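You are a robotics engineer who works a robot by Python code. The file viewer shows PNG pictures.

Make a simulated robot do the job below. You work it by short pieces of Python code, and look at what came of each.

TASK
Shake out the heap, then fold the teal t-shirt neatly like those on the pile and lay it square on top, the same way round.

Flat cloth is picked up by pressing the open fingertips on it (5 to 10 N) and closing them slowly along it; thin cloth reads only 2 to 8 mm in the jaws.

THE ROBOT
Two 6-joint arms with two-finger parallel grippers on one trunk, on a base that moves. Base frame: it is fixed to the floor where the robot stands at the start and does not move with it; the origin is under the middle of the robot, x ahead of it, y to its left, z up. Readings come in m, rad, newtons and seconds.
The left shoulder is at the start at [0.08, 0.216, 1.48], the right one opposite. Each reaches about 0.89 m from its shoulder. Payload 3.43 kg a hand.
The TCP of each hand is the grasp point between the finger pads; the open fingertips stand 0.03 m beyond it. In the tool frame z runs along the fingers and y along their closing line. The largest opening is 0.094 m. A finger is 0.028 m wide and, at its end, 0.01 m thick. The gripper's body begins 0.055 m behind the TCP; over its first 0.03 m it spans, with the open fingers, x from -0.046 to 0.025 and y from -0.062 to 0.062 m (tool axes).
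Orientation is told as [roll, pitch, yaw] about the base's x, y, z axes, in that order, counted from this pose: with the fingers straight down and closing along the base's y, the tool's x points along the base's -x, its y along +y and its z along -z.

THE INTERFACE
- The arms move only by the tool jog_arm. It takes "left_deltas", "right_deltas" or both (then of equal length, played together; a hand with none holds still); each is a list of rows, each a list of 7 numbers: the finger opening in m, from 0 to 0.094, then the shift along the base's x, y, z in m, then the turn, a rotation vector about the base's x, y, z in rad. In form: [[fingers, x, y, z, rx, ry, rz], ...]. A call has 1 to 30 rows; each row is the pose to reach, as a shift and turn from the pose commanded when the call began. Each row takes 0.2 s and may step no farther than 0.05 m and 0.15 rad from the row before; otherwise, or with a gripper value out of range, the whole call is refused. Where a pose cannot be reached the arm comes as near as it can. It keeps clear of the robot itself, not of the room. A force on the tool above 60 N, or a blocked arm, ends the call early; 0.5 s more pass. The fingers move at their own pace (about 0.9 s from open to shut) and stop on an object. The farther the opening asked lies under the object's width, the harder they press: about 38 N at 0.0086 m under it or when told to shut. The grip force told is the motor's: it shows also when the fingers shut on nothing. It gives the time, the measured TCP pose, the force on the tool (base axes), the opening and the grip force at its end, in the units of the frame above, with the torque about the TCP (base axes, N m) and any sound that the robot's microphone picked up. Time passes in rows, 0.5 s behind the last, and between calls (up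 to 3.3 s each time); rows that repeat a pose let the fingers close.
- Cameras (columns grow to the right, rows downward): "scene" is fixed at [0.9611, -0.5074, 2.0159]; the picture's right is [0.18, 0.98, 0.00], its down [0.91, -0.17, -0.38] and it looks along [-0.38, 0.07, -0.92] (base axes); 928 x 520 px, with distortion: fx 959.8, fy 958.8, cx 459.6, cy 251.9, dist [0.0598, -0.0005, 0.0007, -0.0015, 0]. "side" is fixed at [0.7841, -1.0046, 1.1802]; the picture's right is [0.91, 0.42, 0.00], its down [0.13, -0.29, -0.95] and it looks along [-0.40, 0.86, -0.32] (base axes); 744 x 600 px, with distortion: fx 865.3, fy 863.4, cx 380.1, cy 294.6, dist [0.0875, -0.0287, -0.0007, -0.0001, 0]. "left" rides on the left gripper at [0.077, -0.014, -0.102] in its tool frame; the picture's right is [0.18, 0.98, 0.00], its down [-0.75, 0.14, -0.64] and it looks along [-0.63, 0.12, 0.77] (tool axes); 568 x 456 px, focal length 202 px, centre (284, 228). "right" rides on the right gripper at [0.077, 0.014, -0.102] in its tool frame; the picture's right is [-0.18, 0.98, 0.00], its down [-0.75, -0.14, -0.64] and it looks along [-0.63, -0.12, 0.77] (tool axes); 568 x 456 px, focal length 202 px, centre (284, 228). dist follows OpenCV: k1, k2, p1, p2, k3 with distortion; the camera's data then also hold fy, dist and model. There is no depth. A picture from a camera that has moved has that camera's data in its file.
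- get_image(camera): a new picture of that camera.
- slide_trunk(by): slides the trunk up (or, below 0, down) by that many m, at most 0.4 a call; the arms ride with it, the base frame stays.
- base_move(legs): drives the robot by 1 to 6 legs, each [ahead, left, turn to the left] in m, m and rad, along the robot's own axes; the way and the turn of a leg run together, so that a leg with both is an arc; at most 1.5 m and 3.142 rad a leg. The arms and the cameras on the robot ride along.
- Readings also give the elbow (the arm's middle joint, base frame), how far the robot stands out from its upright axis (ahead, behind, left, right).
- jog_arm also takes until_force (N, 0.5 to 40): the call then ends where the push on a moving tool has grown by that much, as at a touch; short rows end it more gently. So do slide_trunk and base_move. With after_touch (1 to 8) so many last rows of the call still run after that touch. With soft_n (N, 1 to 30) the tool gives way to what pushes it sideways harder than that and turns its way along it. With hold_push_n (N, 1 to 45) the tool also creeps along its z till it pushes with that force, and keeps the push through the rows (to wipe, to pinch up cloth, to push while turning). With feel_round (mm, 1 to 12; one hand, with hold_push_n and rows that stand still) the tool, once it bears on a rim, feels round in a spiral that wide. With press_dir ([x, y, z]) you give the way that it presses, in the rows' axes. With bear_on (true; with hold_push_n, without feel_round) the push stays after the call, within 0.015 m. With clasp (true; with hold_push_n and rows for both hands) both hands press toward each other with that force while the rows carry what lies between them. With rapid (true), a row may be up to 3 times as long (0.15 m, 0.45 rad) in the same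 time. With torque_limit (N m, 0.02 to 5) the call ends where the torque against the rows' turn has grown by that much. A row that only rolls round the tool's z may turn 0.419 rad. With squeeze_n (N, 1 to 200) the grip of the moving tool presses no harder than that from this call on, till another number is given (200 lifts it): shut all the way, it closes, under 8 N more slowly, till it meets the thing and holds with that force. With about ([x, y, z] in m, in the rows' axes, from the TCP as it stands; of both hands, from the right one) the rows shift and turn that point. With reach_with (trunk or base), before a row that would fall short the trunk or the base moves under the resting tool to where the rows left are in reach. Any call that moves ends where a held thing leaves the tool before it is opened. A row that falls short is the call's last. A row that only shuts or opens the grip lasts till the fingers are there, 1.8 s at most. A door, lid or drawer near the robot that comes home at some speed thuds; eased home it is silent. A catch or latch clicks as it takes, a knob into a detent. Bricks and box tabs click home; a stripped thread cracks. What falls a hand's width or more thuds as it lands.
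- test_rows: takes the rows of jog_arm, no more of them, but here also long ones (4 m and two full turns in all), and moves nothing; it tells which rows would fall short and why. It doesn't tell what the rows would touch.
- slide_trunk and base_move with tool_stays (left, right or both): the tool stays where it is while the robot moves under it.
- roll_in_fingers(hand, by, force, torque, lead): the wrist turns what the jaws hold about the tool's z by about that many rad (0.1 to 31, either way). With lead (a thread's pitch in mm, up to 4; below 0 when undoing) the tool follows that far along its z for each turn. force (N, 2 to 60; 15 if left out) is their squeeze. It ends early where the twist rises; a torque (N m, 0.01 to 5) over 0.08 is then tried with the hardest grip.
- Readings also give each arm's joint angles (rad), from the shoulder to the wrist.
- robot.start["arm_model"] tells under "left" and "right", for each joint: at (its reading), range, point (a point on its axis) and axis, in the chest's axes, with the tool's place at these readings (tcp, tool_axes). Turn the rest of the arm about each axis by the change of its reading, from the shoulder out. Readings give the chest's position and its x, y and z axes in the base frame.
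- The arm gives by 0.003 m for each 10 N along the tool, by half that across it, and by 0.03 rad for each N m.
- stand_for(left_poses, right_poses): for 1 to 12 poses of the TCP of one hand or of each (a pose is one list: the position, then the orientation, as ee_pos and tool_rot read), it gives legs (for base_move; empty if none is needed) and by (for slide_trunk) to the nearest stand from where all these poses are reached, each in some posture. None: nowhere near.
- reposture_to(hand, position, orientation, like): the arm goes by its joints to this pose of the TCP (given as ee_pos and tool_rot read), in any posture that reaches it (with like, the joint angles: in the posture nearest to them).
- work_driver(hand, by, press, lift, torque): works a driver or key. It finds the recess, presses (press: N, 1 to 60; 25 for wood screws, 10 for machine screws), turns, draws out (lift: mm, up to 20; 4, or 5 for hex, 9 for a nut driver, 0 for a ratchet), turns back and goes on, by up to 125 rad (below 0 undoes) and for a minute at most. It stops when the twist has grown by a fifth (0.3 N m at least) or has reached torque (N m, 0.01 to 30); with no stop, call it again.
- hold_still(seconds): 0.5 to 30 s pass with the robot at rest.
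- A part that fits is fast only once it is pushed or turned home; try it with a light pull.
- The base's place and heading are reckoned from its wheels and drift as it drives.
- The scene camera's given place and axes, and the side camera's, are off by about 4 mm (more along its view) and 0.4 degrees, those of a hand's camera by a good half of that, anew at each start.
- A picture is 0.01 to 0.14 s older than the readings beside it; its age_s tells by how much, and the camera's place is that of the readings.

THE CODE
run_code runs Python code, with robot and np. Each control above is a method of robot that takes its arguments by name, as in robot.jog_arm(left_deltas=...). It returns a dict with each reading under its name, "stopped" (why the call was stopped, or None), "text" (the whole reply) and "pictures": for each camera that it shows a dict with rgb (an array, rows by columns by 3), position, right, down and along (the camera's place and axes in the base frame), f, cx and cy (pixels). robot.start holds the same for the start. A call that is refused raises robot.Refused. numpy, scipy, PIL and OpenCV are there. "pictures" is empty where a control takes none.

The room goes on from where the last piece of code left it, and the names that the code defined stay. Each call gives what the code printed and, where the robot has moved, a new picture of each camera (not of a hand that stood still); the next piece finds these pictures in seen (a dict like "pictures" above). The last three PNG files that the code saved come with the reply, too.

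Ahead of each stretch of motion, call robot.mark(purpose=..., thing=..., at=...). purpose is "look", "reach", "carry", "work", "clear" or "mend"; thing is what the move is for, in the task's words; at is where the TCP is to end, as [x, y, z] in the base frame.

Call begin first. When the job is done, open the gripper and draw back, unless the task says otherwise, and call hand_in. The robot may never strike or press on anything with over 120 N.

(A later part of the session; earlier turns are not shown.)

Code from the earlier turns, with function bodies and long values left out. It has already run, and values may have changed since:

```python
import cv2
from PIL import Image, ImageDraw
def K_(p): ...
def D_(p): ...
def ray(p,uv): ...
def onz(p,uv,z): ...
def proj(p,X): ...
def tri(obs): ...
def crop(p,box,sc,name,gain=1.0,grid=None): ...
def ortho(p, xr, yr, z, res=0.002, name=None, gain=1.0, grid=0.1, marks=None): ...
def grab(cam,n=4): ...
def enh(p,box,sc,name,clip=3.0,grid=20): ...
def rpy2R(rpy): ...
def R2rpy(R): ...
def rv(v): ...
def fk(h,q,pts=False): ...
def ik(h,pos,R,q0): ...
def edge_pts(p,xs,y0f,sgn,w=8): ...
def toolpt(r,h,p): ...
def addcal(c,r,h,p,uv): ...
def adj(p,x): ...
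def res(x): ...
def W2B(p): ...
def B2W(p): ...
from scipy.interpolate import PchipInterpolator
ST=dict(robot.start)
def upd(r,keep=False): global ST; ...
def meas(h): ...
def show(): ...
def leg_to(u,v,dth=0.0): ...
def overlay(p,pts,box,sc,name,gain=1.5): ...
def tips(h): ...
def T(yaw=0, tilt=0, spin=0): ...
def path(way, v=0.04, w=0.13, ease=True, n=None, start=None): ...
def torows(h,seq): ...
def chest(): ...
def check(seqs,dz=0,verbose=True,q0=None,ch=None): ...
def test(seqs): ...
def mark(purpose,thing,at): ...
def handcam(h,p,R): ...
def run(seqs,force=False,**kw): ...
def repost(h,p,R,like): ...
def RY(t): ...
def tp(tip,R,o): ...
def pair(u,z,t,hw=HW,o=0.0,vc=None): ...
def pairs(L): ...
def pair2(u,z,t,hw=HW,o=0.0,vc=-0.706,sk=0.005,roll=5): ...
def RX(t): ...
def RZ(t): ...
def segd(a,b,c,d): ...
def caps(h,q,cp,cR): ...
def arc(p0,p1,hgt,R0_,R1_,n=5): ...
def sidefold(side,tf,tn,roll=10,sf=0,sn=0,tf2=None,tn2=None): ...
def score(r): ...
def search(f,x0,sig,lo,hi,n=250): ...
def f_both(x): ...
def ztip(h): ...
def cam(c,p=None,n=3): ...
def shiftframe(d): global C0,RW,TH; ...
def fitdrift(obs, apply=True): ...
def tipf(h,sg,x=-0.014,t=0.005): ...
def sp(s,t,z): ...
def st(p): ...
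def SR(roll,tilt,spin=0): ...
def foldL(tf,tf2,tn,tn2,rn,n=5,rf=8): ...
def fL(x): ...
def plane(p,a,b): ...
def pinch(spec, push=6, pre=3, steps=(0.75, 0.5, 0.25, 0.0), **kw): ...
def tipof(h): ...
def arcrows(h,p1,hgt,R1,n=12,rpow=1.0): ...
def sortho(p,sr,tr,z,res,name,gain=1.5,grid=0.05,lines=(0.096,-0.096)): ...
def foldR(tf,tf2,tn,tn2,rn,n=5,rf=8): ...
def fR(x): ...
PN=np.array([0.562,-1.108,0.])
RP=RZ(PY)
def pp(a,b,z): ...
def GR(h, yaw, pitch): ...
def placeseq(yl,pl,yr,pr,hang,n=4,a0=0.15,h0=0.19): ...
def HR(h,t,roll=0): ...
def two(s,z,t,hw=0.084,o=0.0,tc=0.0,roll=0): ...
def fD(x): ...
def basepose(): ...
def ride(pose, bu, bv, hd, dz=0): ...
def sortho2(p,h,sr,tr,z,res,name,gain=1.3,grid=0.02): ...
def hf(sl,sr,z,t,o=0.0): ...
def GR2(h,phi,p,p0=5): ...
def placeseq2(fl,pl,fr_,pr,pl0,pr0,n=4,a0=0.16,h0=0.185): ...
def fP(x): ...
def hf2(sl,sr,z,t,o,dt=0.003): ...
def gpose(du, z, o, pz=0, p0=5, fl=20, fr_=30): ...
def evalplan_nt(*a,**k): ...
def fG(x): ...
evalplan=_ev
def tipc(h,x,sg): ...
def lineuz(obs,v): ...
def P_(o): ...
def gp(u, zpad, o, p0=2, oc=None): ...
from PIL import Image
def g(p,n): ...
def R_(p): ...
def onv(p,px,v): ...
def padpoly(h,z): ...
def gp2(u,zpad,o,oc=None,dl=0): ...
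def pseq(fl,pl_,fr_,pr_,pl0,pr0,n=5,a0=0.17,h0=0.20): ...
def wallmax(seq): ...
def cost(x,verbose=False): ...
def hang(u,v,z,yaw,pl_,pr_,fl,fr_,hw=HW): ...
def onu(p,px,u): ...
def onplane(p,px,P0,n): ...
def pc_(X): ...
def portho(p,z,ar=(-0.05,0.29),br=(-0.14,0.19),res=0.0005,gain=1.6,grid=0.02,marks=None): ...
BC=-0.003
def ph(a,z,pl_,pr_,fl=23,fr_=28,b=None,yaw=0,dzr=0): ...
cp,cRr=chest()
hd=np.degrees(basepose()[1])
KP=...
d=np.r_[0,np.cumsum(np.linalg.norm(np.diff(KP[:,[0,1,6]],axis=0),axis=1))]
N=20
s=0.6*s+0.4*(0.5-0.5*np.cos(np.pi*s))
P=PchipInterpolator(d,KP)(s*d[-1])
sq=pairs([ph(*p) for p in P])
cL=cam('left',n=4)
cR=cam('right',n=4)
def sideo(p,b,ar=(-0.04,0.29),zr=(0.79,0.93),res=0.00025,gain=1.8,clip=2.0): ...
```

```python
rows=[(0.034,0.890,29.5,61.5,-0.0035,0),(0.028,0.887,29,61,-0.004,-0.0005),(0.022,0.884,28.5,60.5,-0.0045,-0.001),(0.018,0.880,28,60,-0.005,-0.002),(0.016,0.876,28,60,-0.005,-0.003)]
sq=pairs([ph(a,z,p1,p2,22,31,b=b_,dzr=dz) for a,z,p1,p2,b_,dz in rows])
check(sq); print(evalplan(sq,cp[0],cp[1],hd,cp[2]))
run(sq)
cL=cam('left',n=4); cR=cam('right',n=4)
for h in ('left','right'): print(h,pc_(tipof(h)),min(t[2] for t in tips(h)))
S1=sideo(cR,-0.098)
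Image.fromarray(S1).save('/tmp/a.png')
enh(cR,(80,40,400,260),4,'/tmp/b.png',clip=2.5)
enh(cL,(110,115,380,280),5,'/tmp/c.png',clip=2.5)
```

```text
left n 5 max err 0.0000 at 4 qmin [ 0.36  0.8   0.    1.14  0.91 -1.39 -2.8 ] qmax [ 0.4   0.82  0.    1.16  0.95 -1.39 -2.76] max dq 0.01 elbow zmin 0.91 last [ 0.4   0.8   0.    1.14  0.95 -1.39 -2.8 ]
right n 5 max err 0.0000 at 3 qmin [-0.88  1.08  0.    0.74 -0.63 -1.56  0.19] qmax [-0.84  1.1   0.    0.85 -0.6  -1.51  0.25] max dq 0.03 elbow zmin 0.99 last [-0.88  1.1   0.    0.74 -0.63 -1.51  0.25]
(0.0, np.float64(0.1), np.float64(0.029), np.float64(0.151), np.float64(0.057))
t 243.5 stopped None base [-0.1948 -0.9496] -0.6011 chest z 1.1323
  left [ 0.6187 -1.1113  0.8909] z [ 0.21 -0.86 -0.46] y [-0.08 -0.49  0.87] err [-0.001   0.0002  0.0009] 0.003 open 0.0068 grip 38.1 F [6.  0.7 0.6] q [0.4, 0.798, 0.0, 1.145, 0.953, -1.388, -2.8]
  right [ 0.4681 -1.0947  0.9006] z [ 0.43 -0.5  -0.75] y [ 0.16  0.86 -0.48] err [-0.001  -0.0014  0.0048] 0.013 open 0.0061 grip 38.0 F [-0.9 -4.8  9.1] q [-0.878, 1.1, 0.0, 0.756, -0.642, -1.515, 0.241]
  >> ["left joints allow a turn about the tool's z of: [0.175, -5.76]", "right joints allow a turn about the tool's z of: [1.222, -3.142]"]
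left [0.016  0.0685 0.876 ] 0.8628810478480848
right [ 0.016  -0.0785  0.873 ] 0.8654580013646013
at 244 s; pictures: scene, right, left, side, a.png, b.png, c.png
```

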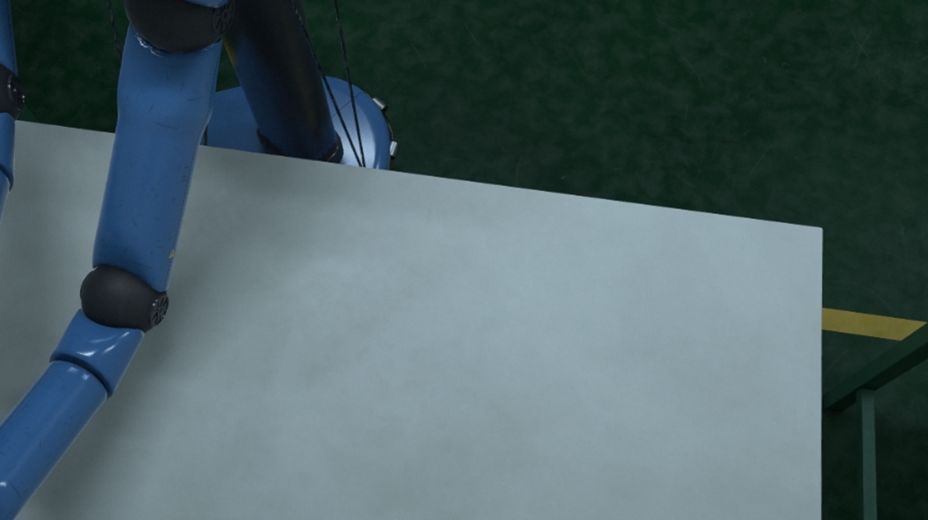

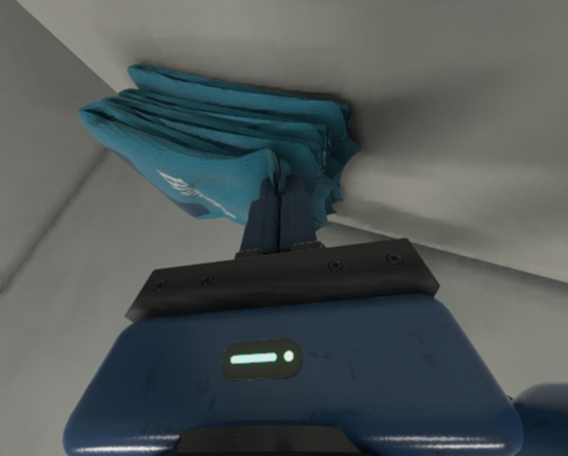

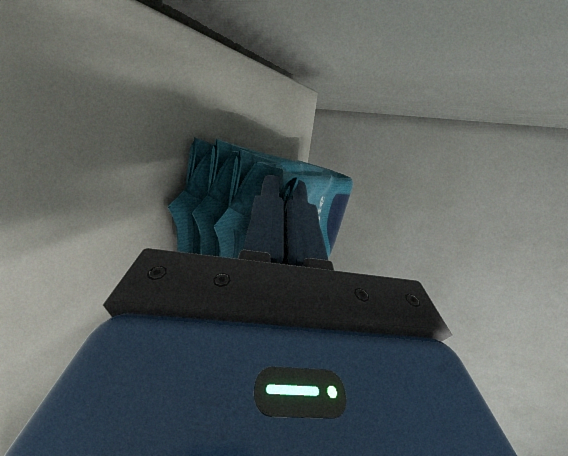

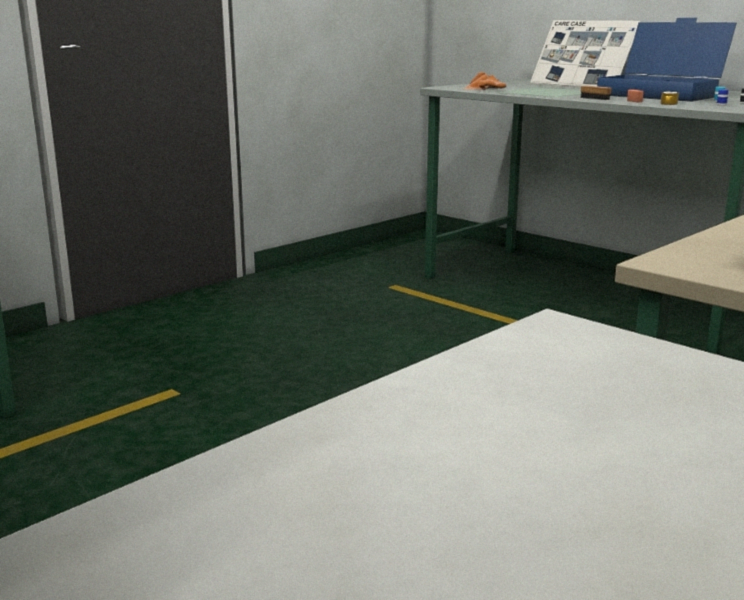

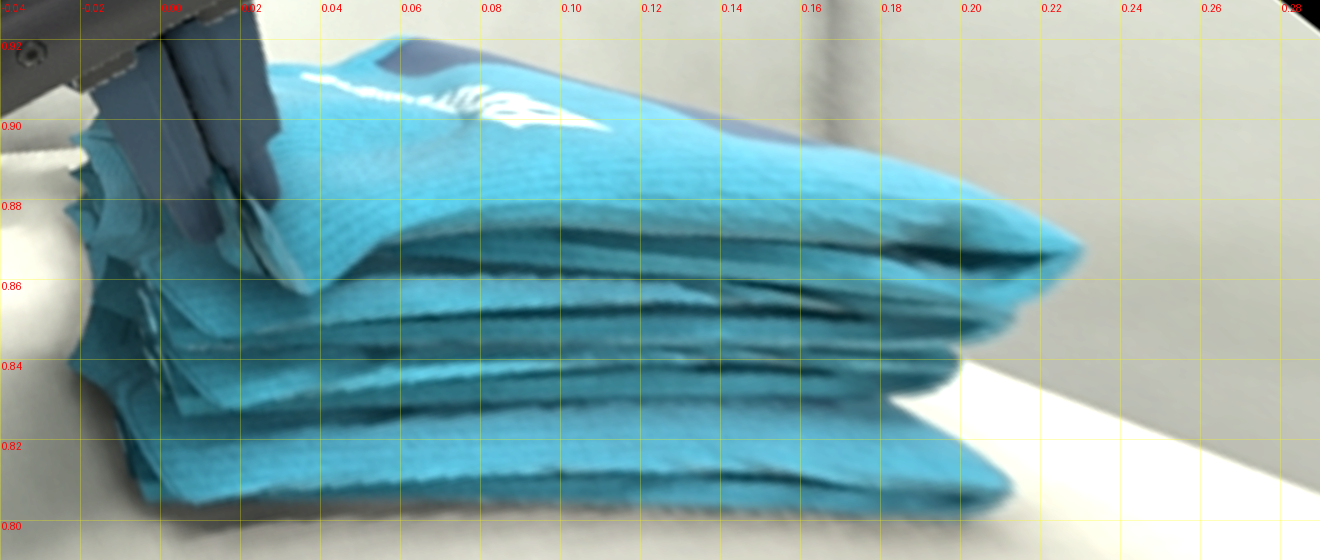

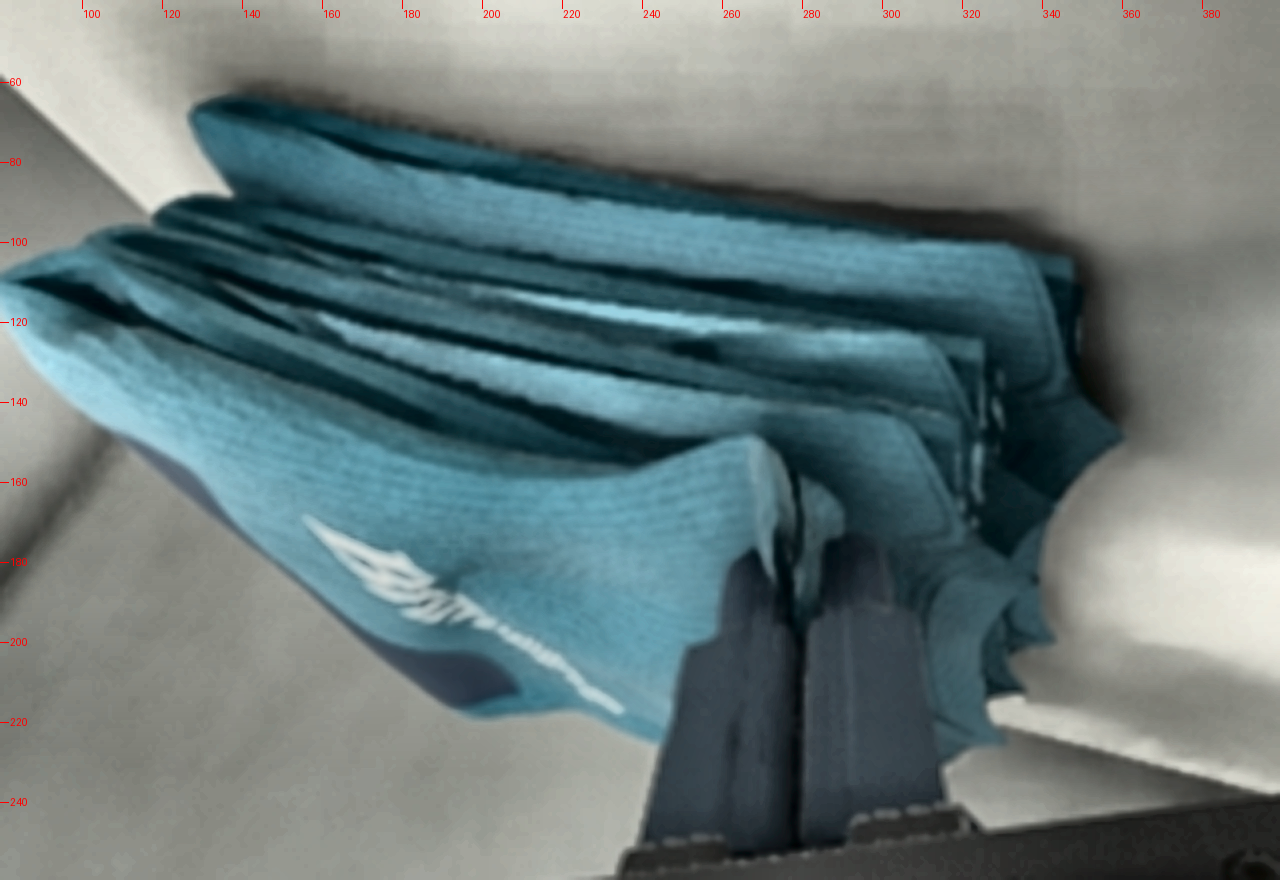

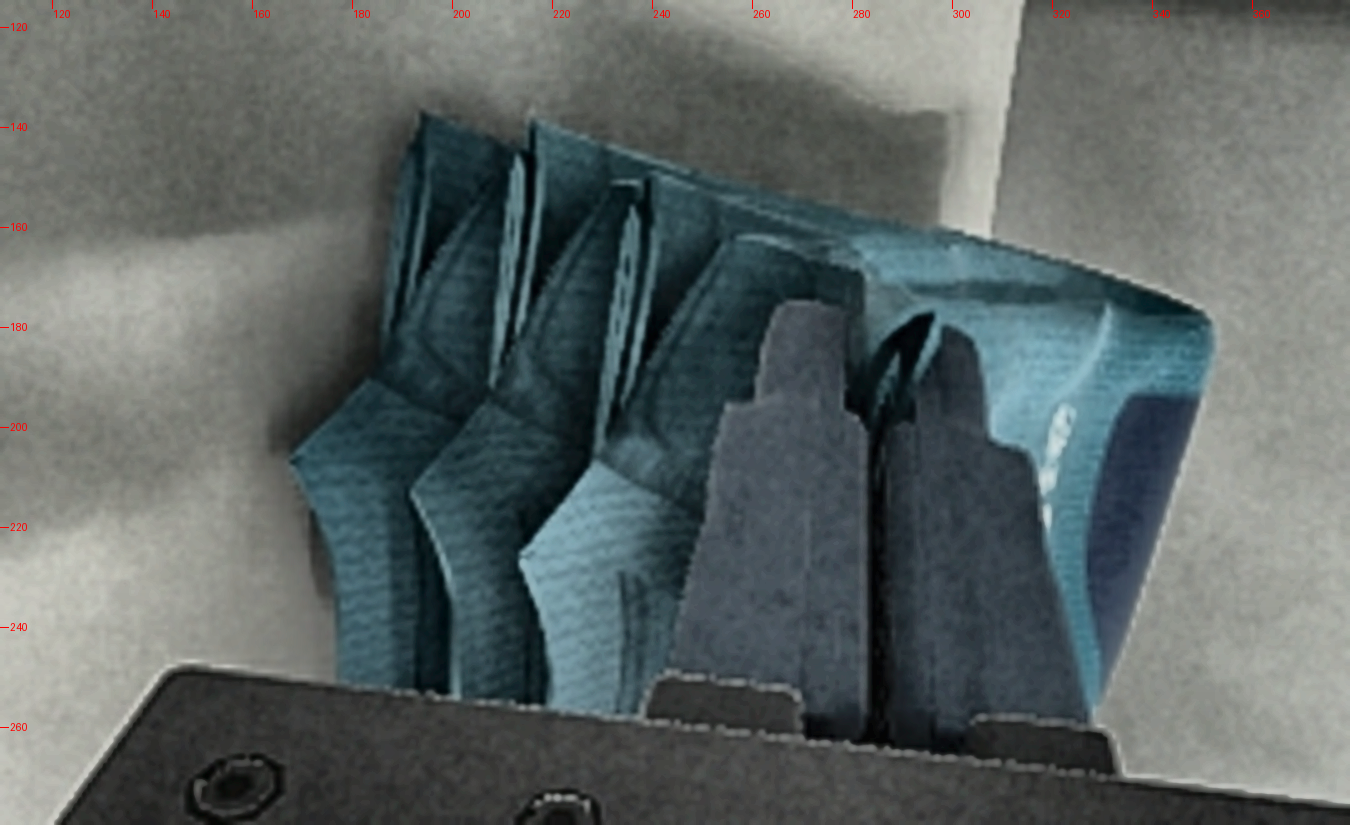

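```python
enh(cR,(140,160,250,230),10,'/tmp/a.png',clip=2.0,grid=10)
enh(cL,(290,160,360,260),10,'/tmp/b.png',clip=2.0,grid=10)
for nm,a,b_ in [('band corner',(334,194),(209,212)),('e',(323,196),(235,217))]:
    X,e=tri([(cL,a),(cR,b_)]); print(nm,pc_(X).round(4),e)
for px in [(79,110),(100.5,99.5),(127,70),(117,93)]:
    d=ray(cR,[px])[0]@RP; o=pc_(cR['position']); print(px,[(o+d*(b_-o[1])/d[1]).round(3) for b_ in (-0.11,-0.105,-0.10,-0.095)])
for px in [(352,180),(340,218),(330,252)]:
    d=ray(cL,[px])[0]@RP; o=pc_(cL['position']); print(px,[(o+d*(a_-o[0])/d[0]).round(3) for a_ in (0.2,0.21,0.22,0.23)])
```

```text
band corner [0.1683 0.0627 0.8839] [0.0001, 0.0001]
e [0.1231 0.0613 0.8786] [0.0015, 0.0015]
(79, 110) [array([ 0.202, -0.11 ,  0.875]), array([ 0.213, -0.105,  0.872]), array([ 0.224, -0.1  ,  0.869]), array([ 0.235, -0.095,  0.866])]
(100.5, 99.5) [array([ 0.189, -0.11 ,  0.86 ]), array([ 0.199, -0.105,  0.856]), array([ 0.21 , -0.1  ,  0.853]), array([ 0.22 , -0.095,  0.849])]
(127, 70) [array([ 0.186, -0.11 ,  0.825]), array([ 0.196, -0.105,  0.819]), array([ 0.207, -0.1  ,  0.814]), array([ 0.217, -0.095,  0.809])]
(117, 93) [array([ 0.177, -0.11 ,  0.85 ]), array([ 0.187, -0.105,  0.846]), array([ 0.197, -0.1  ,  0.842]), array([ 0.207, -0.095,  0.838])]
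(352, 180) [array([0.2  , 0.086, 0.898]), array([0.21 , 0.086, 0.897]), array([0.22 , 0.086, 0.896]), array([0.23 , 0.086, 0.895])]
(340, 218) [array([0.2  , 0.026, 0.897]), array([0.21 , 0.024, 0.895]), array([0.22 , 0.022, 0.894]), array([0.23 , 0.02 , 0.893])]
(330, 252) [array([ 0.2  , -0.034,  0.896]), array([ 0.21 , -0.038,  0.895]), array([ 0.22 , -0.042,  0.893]), array([ 0.23 , -0.046,  0.892])]
at 244 s; pictures: a.png, b.png
```

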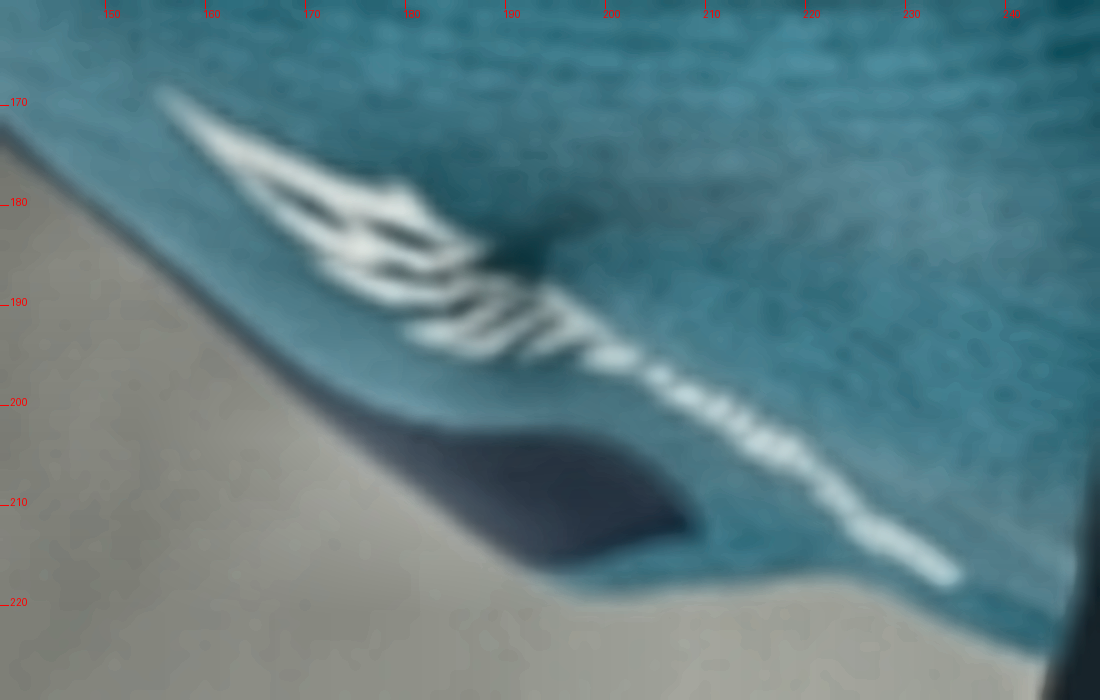

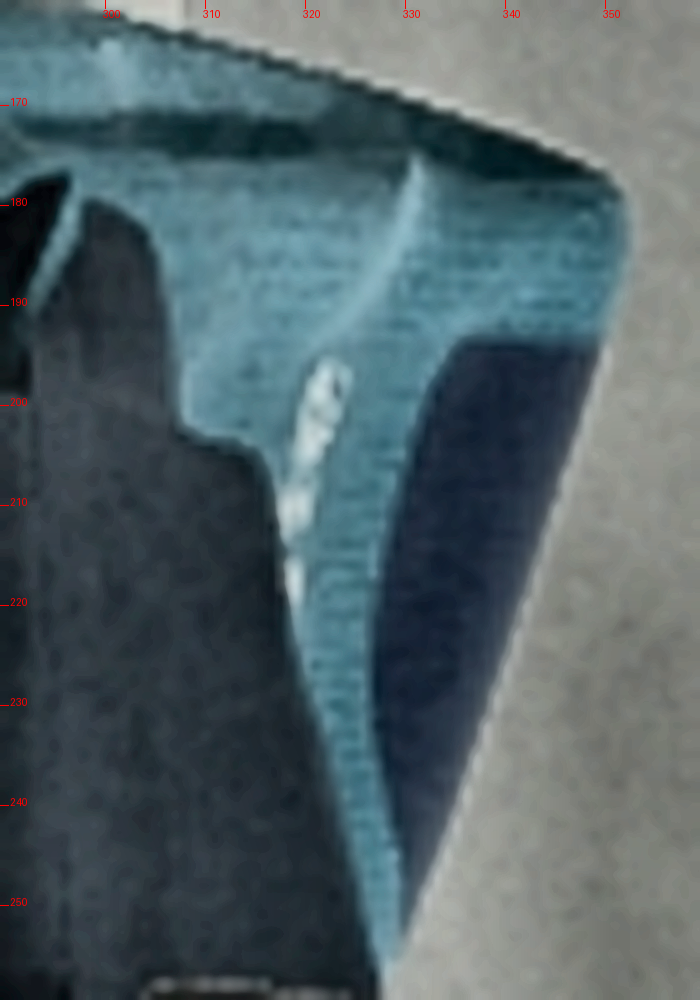

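```python
def hp(h,a,b,z,p,f,o): return tp(pp(a,b,z),RP@GR2(h,f,p,2),o)
Lr=[(0.0175,0.0685,0.879,28,22,0.014),(0.020,0.0685,0.884,28,22,0.024),(0.021,0.0685,0.887,28,22,0.032),(0.019,0.0685,0.887,27,22,0.032),(0.012,0.069,0.887,26,22,0.032),(0.003,0.0695,0.887,26,22,0.032),(-0.008,0.070,0.887,26,22,0.032),(-0.020,0.070,0.887,26,22,0.032),(-0.032,0.070,0.888,26,23,0.032),(-0.043,0.070,0.891,27,24,0.032),(-0.05,0.070,0.896,28,25,0.032)]
Rr=[(0.0155,-0.0785,0.877,60,31,0.014),(0.015,-0.0785,0.880,60,31,0.022),(0.013,-0.0785,0.882,60,31,0.028),(0.009,-0.0785,0.882,60,31,0.028),(0.002,-0.079,0.882,60,31,0.028),(-0.006,-0.080,0.882,60,31.5,0.028),(-0.016,-0.081,0.882,61,32,0.028),(-0.027,-0.083,0.882,62,32.5,0.028),(-0.039,-0.085,0.883,63,33,0.028),(-0.05,-0.087,0.887,64,33,0.028),(-0.057,-0.089,0.893,65,33,0.028)]
sq={'left':[hp('left',*r_) for r_ in Lr],'right':[hp('right',*r_) for r_ in Rr]}
def lowest(pose):
    p,R,o=pose; return min((p+R@np.array([x,s*(o/2+t),.03]))[2] for x in (-.014,.014) for s in (-1,1) for t in (0,.01))
print([round(lowest(x),3) for x in sq['left']]); print([round(lowest(x),3) for x in sq['right']])
check(sq); print(evalplan(sq,cp[0],cp[1],hd,cp[2]),wallmax(sq)); test(sq)
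```

```text
[np.float64(0.862), np.float64(0.862), np.float64(0.862), np.float64(0.862), np.float64(0.862), np.float64(0.862), np.float64(0.862), np.float64(0.862), np.float64(0.863), np.float64(0.866), np.float64(0.871)]
[np.float64(0.863), np.float64(0.864), np.float64(0.864), np.float64(0.864), np.float64(0.864), np.float64(0.864), np.float64(0.865), np.float64(0.865), np.float64(0.866), np.float64(0.87), np.float64(0.877)]
left n 11 max err 0.0000 at 1 qmin [ 0.39  0.79  0.    1.12  0.95 -1.45 -2.83] qmax [ 0.5   0.81  0.    1.2   1.02 -1.39 -2.78] max dq 0.03 elbow zmin 0.91 last [ 0.5   0.79  0.    1.2   0.98 -1.45 -2.81]
right n 11 max err 0.0000 at 8 qmin [-0.96  1.11  0.    0.59 -0.65 -1.51  0.25] qmax [-0.88  1.21  0.    0.73 -0.6  -1.46  0.38] max dq 0.04 elbow zmin 1.01 last [-0.96  1.21  0.    0.59 -0.6  -1.47  0.38]
(0.0, np.float64(0.05), np.float64(0.009), np.float64(0.14), np.float64(0.056)) 0.7150989442828853
right hand would fall short: row 9, 10, 11 (row 9: the arm would meet the robot's body; short by 0.004 m and 0.0 rad; no clear posture reaches the last pose from here; it does with the base 0.0 m ahead and 0.1 to the left; it does with the tool turned by [0.07, -0.192, 0.157] rad about the base axes; with reach_with the robot looks for a place from which the rows are in reach)
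at 244 s; pictures: scene, side
```

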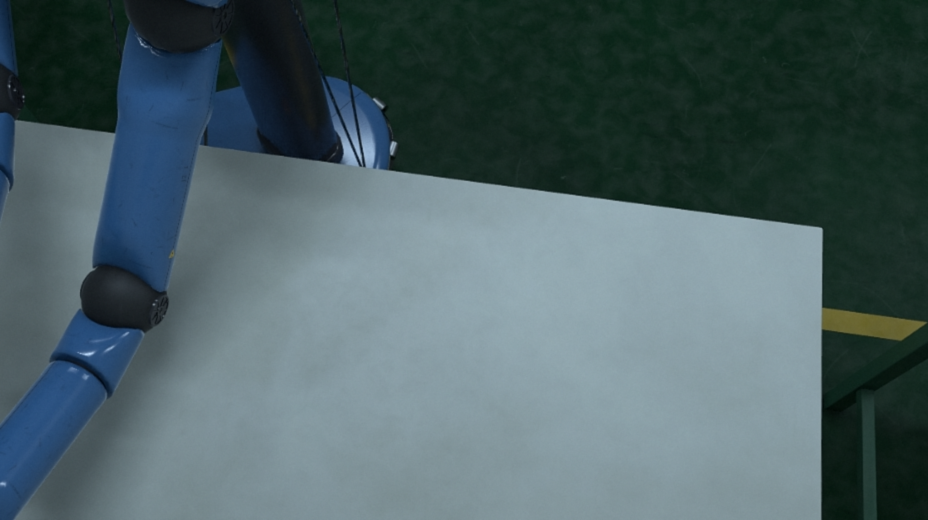

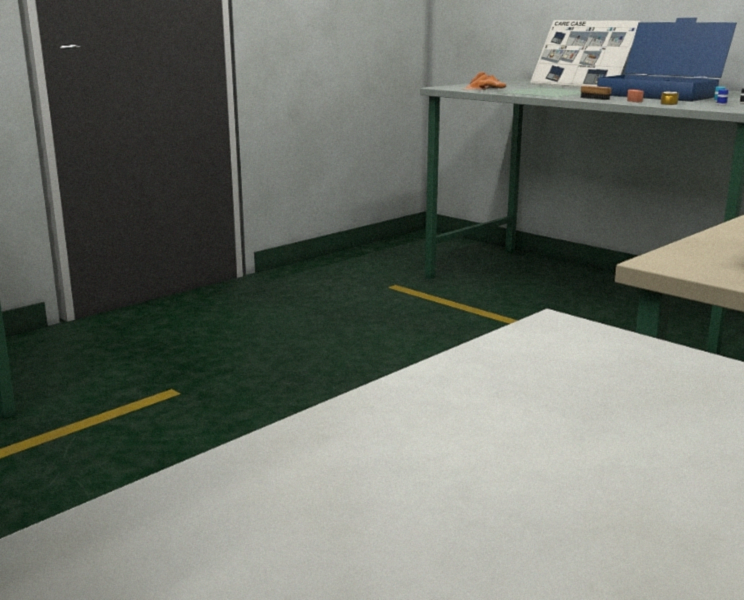

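```python
Lr=[(0.0175,0.0685,0.879,28,22,0.014),(0.020,0.0685,0.884,28,22,0.024),(0.021,0.0685,0.887,28,22,0.032),(0.018,0.0685,0.887,28,22,0.032),(0.011,0.069,0.887,28,22,0.032),(0.002,0.0695,0.887,28,22,0.032),(-0.009,0.070,0.887,28,22,0.032),(-0.021,0.070,0.887,28,22,0.032),(-0.033,0.070,0.888,28,22,0.032),(-0.045,0.070,0.891,29,22,0.032),(-0.055,0.070,0.897,30,22,0.032)]
Rr=[(0.0155,-0.0785,0.877,60,31,0.014),(0.015,-0.0785,0.880,60,31,0.022),(0.013,-0.0785,0.882,60,31,0.028),(0.009,-0.0785,0.882,61,31,0.028),(0.002,-0.079,0.882,63,31,0.028),(-0.006,-0.080,0.882,65,31,0.028),(-0.016,-0.081,0.882,68,31,0.028),(-0.027,-0.083,0.883,71,31,0.028),(-0.038,-0.086,0.884,74,31,0.028),(-0.047,-0.090,0.888,76,31,0.028),(-0.053,-0.095,0.895,78,31,0.028)]
sq={'left':[hp('left',*r_) for r_ in Lr],'right':[hp('right',*r_) for r_ in Rr]}
print([float(round(lowest(x),3)) for x in sq['right']])
check(sq); print(evalplan(sq,cp[0],cp[1],hd,cp[2]),wallmax(sq))
idx=range(len(Lr)); r=robot.test_rows(**{h+'_deltas':torows(h,s_) for h,s_ in sq.items()}); print(r['text'])
```

```text
[0.863, 0.864, 0.864, 0.865, 0.865, 0.866, 0.867, 0.869, 0.871, 0.876, 0.884]
left n 11 max err 0.0000 at 1 qmin [ 0.39  0.8   0.    1.13  0.95 -1.51 -2.84] qmax [ 0.51  0.84  0.    1.15  0.99 -1.39 -2.78] max dq 0.03 elbow zmin 0.91 last [ 0.51  0.84  0.    1.14  0.97 -1.51 -2.84]
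right n 11 max err 0.0000 at 0 qmin [-0.9   1.11  0.    0.72 -0.63 -1.55  0.25] qmax [-0.88  1.13  0.    0.87 -0.38 -1.51  0.36] max dq 0.05 elbow zmin 1.00 last [-0.9   1.11  0.    0.87 -0.38 -1.55  0.36]
(0.0, np.float64(0.06), np.float64(0.021), np.float64(0.145), np.float64(0.058)) 0.721130212662482
every row is in reach
at 244 s; pictures: scene, side
```

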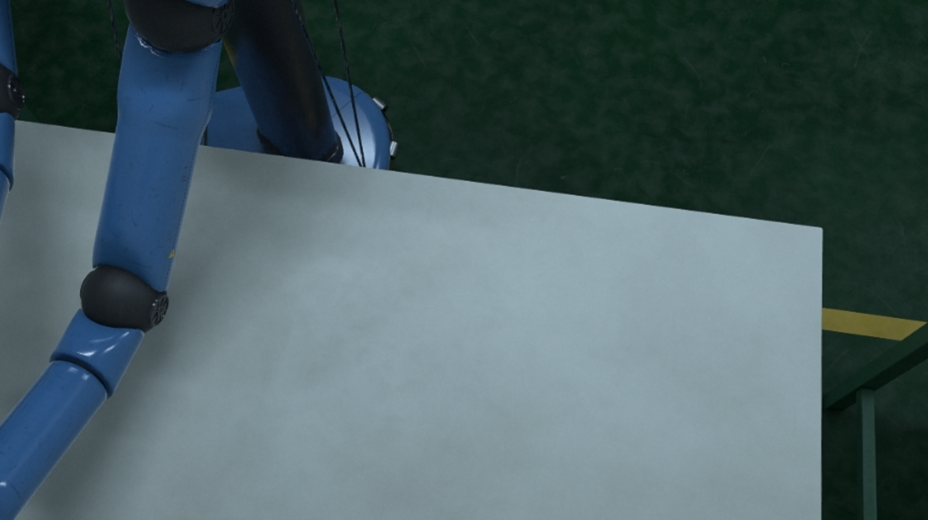

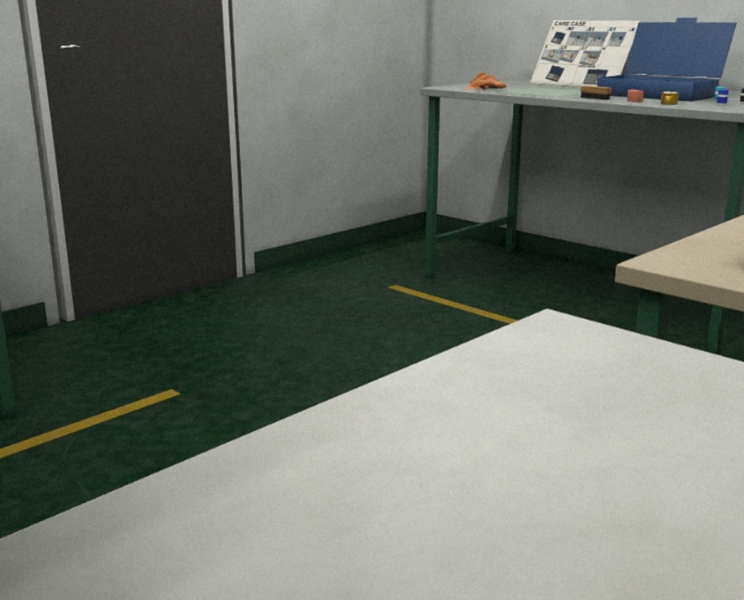

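```python
mark('clear','folded teal t-shirt on the pile',(sq['left'][-1][0]+sq['right'][-1][0])/2)
run({h:s_[:3] for h,s_ in sq.items()})
assert ST['left_opening']>0.02 and ST['right_opening']>0.02 and not ST['stopped']
run({h:s_[3:] for h,s_ in sq.items()})
cL=cam('left',n=4); cR=cam('right',n=4)
Image.fromarray(sideo(cR,-0.102)).save('/tmp/a.png')
enh(cR,(20,20,340,260),4,'/tmp/b.png',clip=2.5)
enh(cL,(180,115,420,280),5,'/tmp/c.png',clip=2.5)
```

```text
t 246.0 stopped None base [-0.1948 -0.9495] -0.6011 chest z 1.1323
  left [ 0.6183 -1.1157  0.9019] z [ 0.21 -0.86 -0.47] y [-0.08 -0.49  0.87] err [-0.0004  0.0008  0.0009] 0.005 open 0.0319 grip 0.1 F [ 5.4  1.1 -0.8] q [0.391, 0.806, 0.0, 1.164, 0.942, -1.4, -2.77]
  right [ 0.4699 -1.0898  0.9052] z [ 0.42 -0.49 -0.76] y [ 0.16  0.87 -0.48] err [0.0002 0.0005 0.0004] 0.002 open 0.0281 grip 0.0 F [-0.3 -2.9 -1. ] q [-0.881, 1.122, 0.0, 0.728, -0.635, -1.52, 0.246]
  >> ["left joints allow a turn about the tool's z of: [0.175, -5.76]", "right joints allow a turn about the tool's z of: [1.047, -3.142]"]
t 248.3 stopped None base [-0.1948 -0.9495] -0.6011 chest z 1.1323
  left [ 0.6344 -1.0424  0.9126] z [ 0.21 -0.84 -0.49] y [-0.09 -0.52  0.85] err [-0.0008  0.0004  0.0008] 0.004 open 0.0319 grip 0.1 F [3.6 1.1 0.6] q [0.511, 0.836, 0.0, 1.159, 0.963, -1.511, -2.827]
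  right [ 0.4646 -1.0292  0.9208] z [ 0.48 -0.24 -0.84] y [ 0.17  0.97 -0.18] err [-0.0006  0.0006  0.0004] 0.007 open 0.0281 grip 0.1 F [ 0.6 -0.2  0.2] q [-0.902, 1.094, 0.0, 0.894, -0.382, -1.557, 0.349]
  >> ["left joints allow a turn about the tool's z of: [0.175, -5.76]", "right joints allow a turn about the tool's z of: [2.618, -3.316]"]
at 248 s; pictures: scene, right, left, side, a.png, b.png, c.png
```

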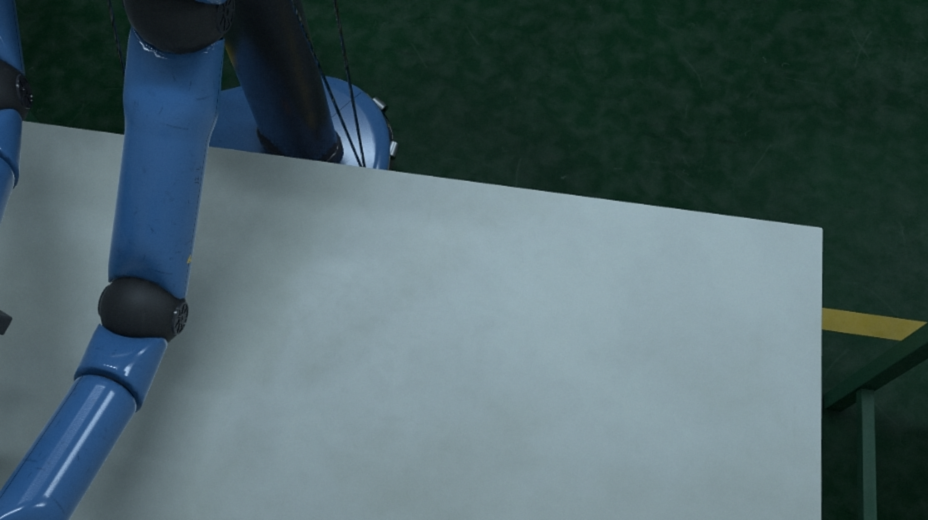

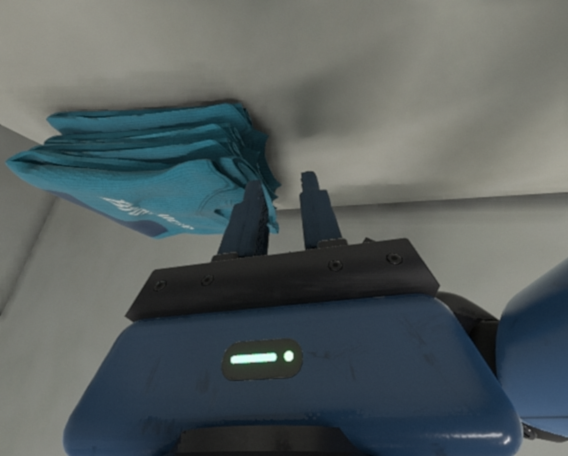

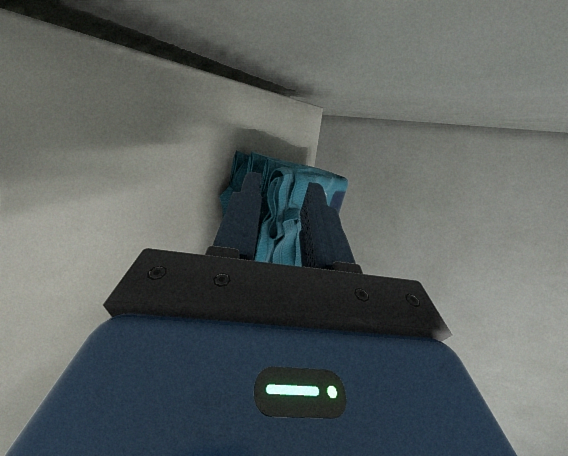

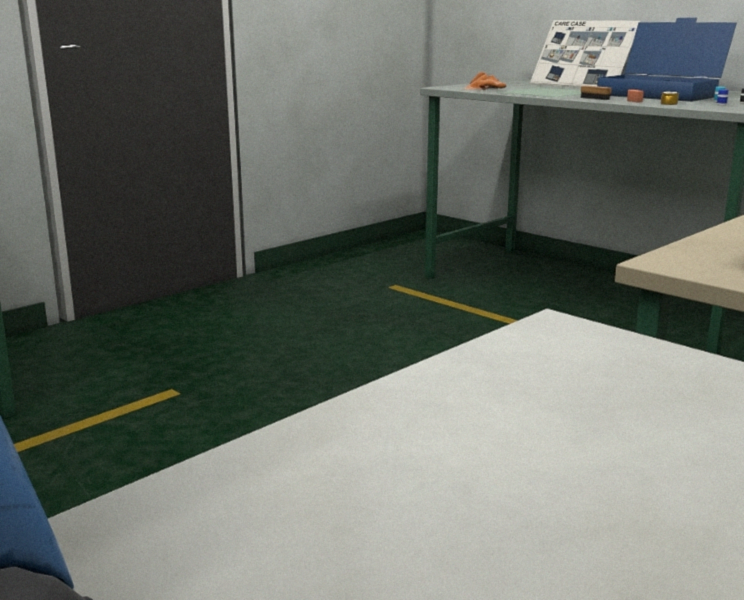

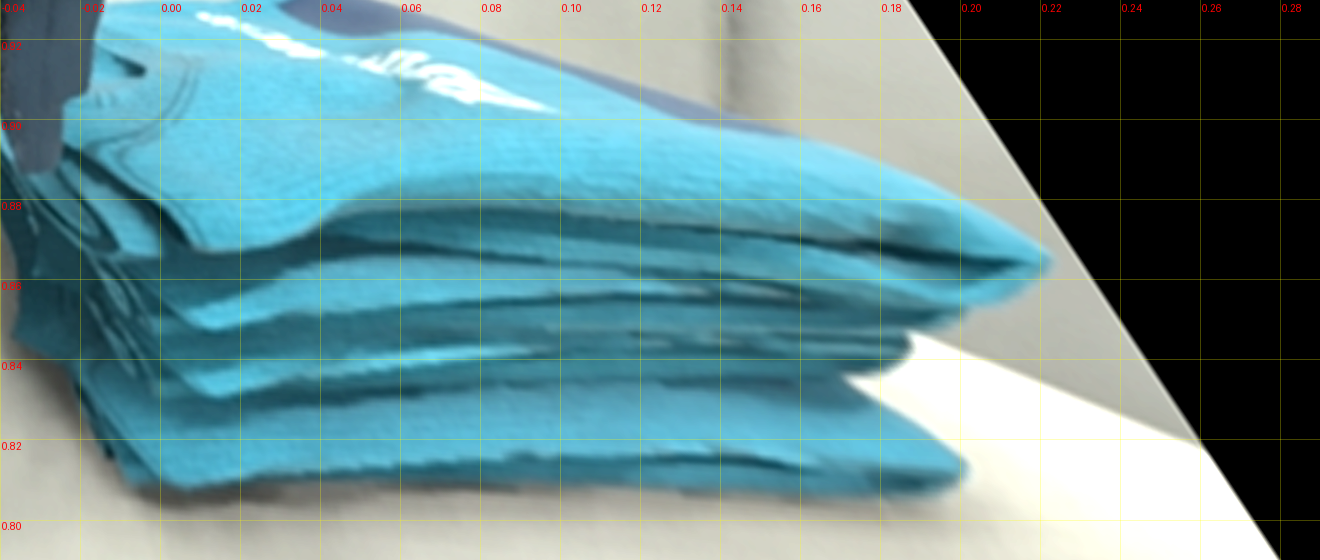

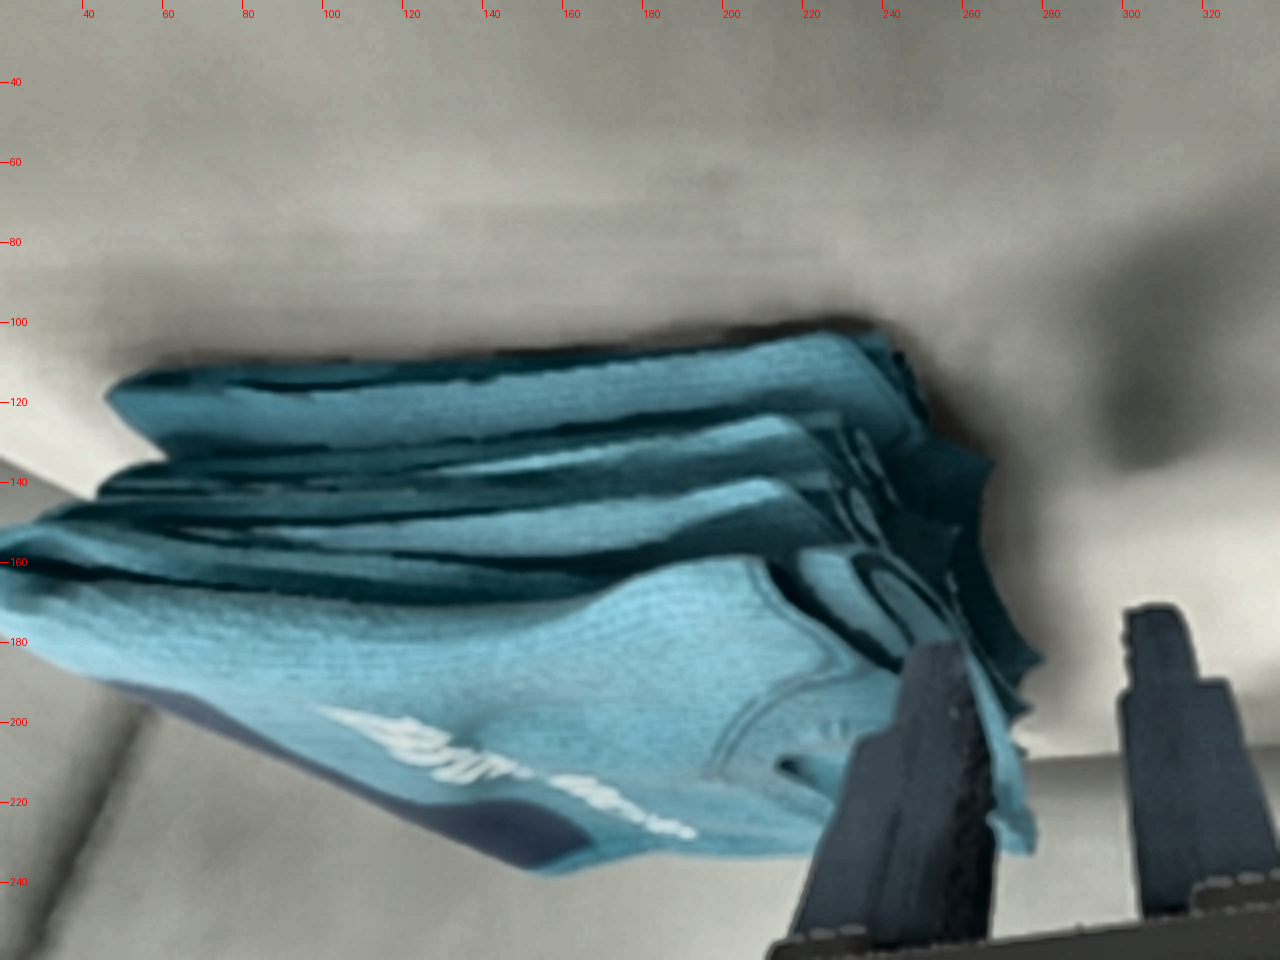

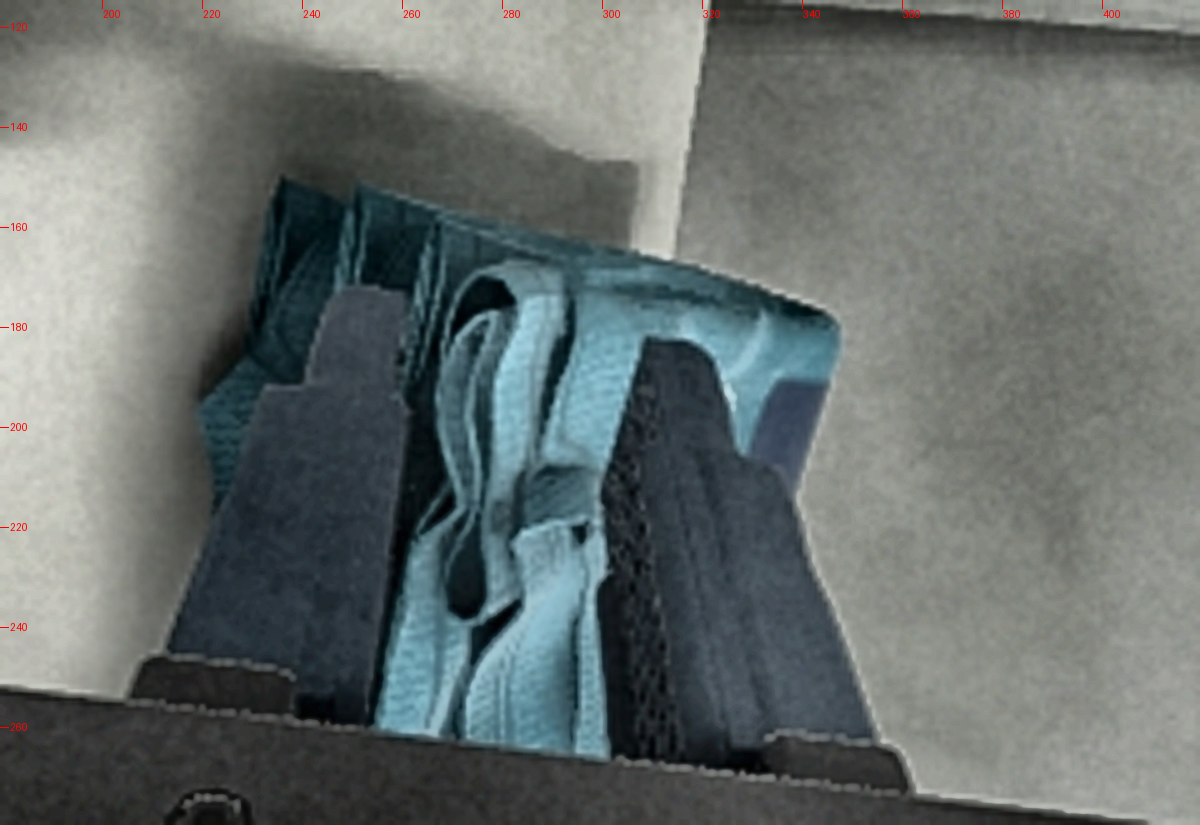

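```python
REL_L,REL_R=cL,cR
def fakecam(h,pose):
    p,R,o=pose; pm,Rm=meas(h); c={'left':REL_L,'right':REL_R}[h]; M_=R@Rm.T
    q=dict(c); q['position']=p+M_@(c['position']-pm)
    for k in ('right','down','along'): q[k]=M_@c[k]
    return q
corn=np.array([pp(a,b_,0.875) for a,b_ in ((-0.015,0.09),(0.22,0.09),(0.22,-0.107),(-0.015,-0.107))])
for h,r_ in [('left',(-0.02,0.03,1.06,62,10,0.094)),('left',(-0.04,0.02,1.08,60,8,0.094)),('left',(0.0,0.0,1.09,62,8,0.094)),('right',(0.06,-0.19,1.03,80,25,0.094)),('right',(0.08,-0.17,1.05,80,22,0.094)),('right',(0.08,-0.2,1.05,80,28,0.094))]:
    po=hp(h,*r_); c=fakecam(h,po); print(h,r_,pc_(c['position']).round(2),proj(c,corn).round(0).tolist(),check({h:[po]},verbose=False)[h][-1].round(2))
```

```text
left (-0.02, 0.03, 1.06, 62, 10, 0.094) [-0.1   0.08  1.18] [[230.0, 94.0], [357.0, 124.0], [326.0, 217.0], [224.0, 226.0]] [ 0.31  1.32  0.    0.98  0.49 -2.01 -2.73]
left (-0.04, 0.02, 1.08, 60, 8, 0.094) [-0.12  0.08  1.2 ] [[236.0, 81.0], [355.0, 111.0], [325.0, 203.0], [229.0, 211.0]] [ 0.36  1.4   0.    0.86  0.55 -2.01 -2.76]
left (0.0, 0.0, 1.09, 62, 8, 0.094) [-0.07  0.06  1.21] [[208.0, 55.0], [346.0, 95.0], [316.0, 196.0], [209.0, 199.0]] [ 0.28  1.43  0.    0.85  0.5  -2.01 -2.7 ]
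right (0.06, -0.19, 1.03, 80, 25, 0.094) [ 0.04 -0.31  1.11] [[341.0, 205.0], [241.0, 208.0], [197.0, 144.0], [355.0, 131.0]] [-0.78  1.05  0.    1.45 -0.34 -2.01  0.1 ]
right (0.08, -0.17, 1.05, 80, 22, 0.094) [ 0.05 -0.29  1.14] [[351.0, 200.0], [249.0, 203.0], [209.0, 130.0], [371.0, 114.0]] [-0.72  1.19  0.    1.23 -0.3  -2.01  0.09]
right (0.08, -0.2, 1.05, 80, 28, 0.094) [ 0.06 -0.33  1.13] [[347.0, 193.0], [250.0, 195.0], [212.0, 132.0], [367.0, 119.0]] [-0.76  1.01  0.    1.58 -0.36 -2.01  0.05]
at 248 s; pictures: none, as the robot has not moved
```

```python
wl=[hp('left',-0.058,0.06,0.92,38,20,0.05),hp('left',-0.03,0.012,0.95,58,9,0.094)]
wr=[hp('right',-0.04,-0.14,0.91,79,29,0.05),hp('right',0.04,-0.19,0.925,80,24,0.094)]
sq=path({'left':wl,'right':wr},v=0.03,w=0.11)
check(sq); print(evalplan(sq,cp[0],cp[1],hd,cp[2]),wallmax(sq),[float(round(lowest(x),3)) for x in sq['left']],[float(round(lowest(x),3)) for x in sq['right']])
r=robot.test_rows(**{h+'_deltas':torows(h,s_) for h,s_ in sq.items()}); print(r['text'])
for h in sq:
    p,R,o=sq[h][-1]; c=fakecam(h,(p+[0,0,0.14],R,o)); print(h,pc_(c['position']).round(2),proj(c,corn).round(0).tolist())
```

```text
left n 7 max err 0.0011 at 6 qmin [ 0.35  0.86  0.    1.17  0.57 -2.01 -2.81] qmax [ 0.51  1.01  0.    1.28  0.93 -1.55 -2.73] max dq 0.09 elbow zmin 0.92 last [ 0.35  1.01  0.    1.28  0.57 -2.01 -2.73]
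right n 7 max err 0.0095 at 6 qmin [-0.91  0.86  0.    1.   -0.38 -2.01  0.17] qmax [-0.81  1.06  0.    1.53 -0.31 -1.63  0.34] max dq 0.16 elbow zmin 0.93 last [-0.81  0.86  0.    1.53 -0.31 -2.01  0.17]
(0.0097, np.float64(-0.0), np.float64(0.033), np.float64(0.127), np.float64(0.075)) 0.7200808540233445 [0.878, 0.888, 0.896, 0.904, 0.911, 0.917, 0.92] [0.889, 0.896, 0.902, 0.906, 0.909, 0.911, 0.911]
right hand would fall short: row 6, 7 (row 6: joint 5 at its end (1 is at the shoulder); short by 0.006 m and 0.0 rad; the last pose is in reach with the trunk moved by 0.05 m; with reach_with the robot looks for a place from which the rows are in reach)
left [-0.11  0.07  1.21] [[221.0, 73.0], [342.0, 107.0], [315.0, 199.0], [218.0, 207.0]]
right [ 0.02 -0.31  1.15] [[331.0, 195.0], [236.0, 198.0], [192.0, 132.0], [338.0, 118.0]]
at 248 s; pictures: scene, side
```

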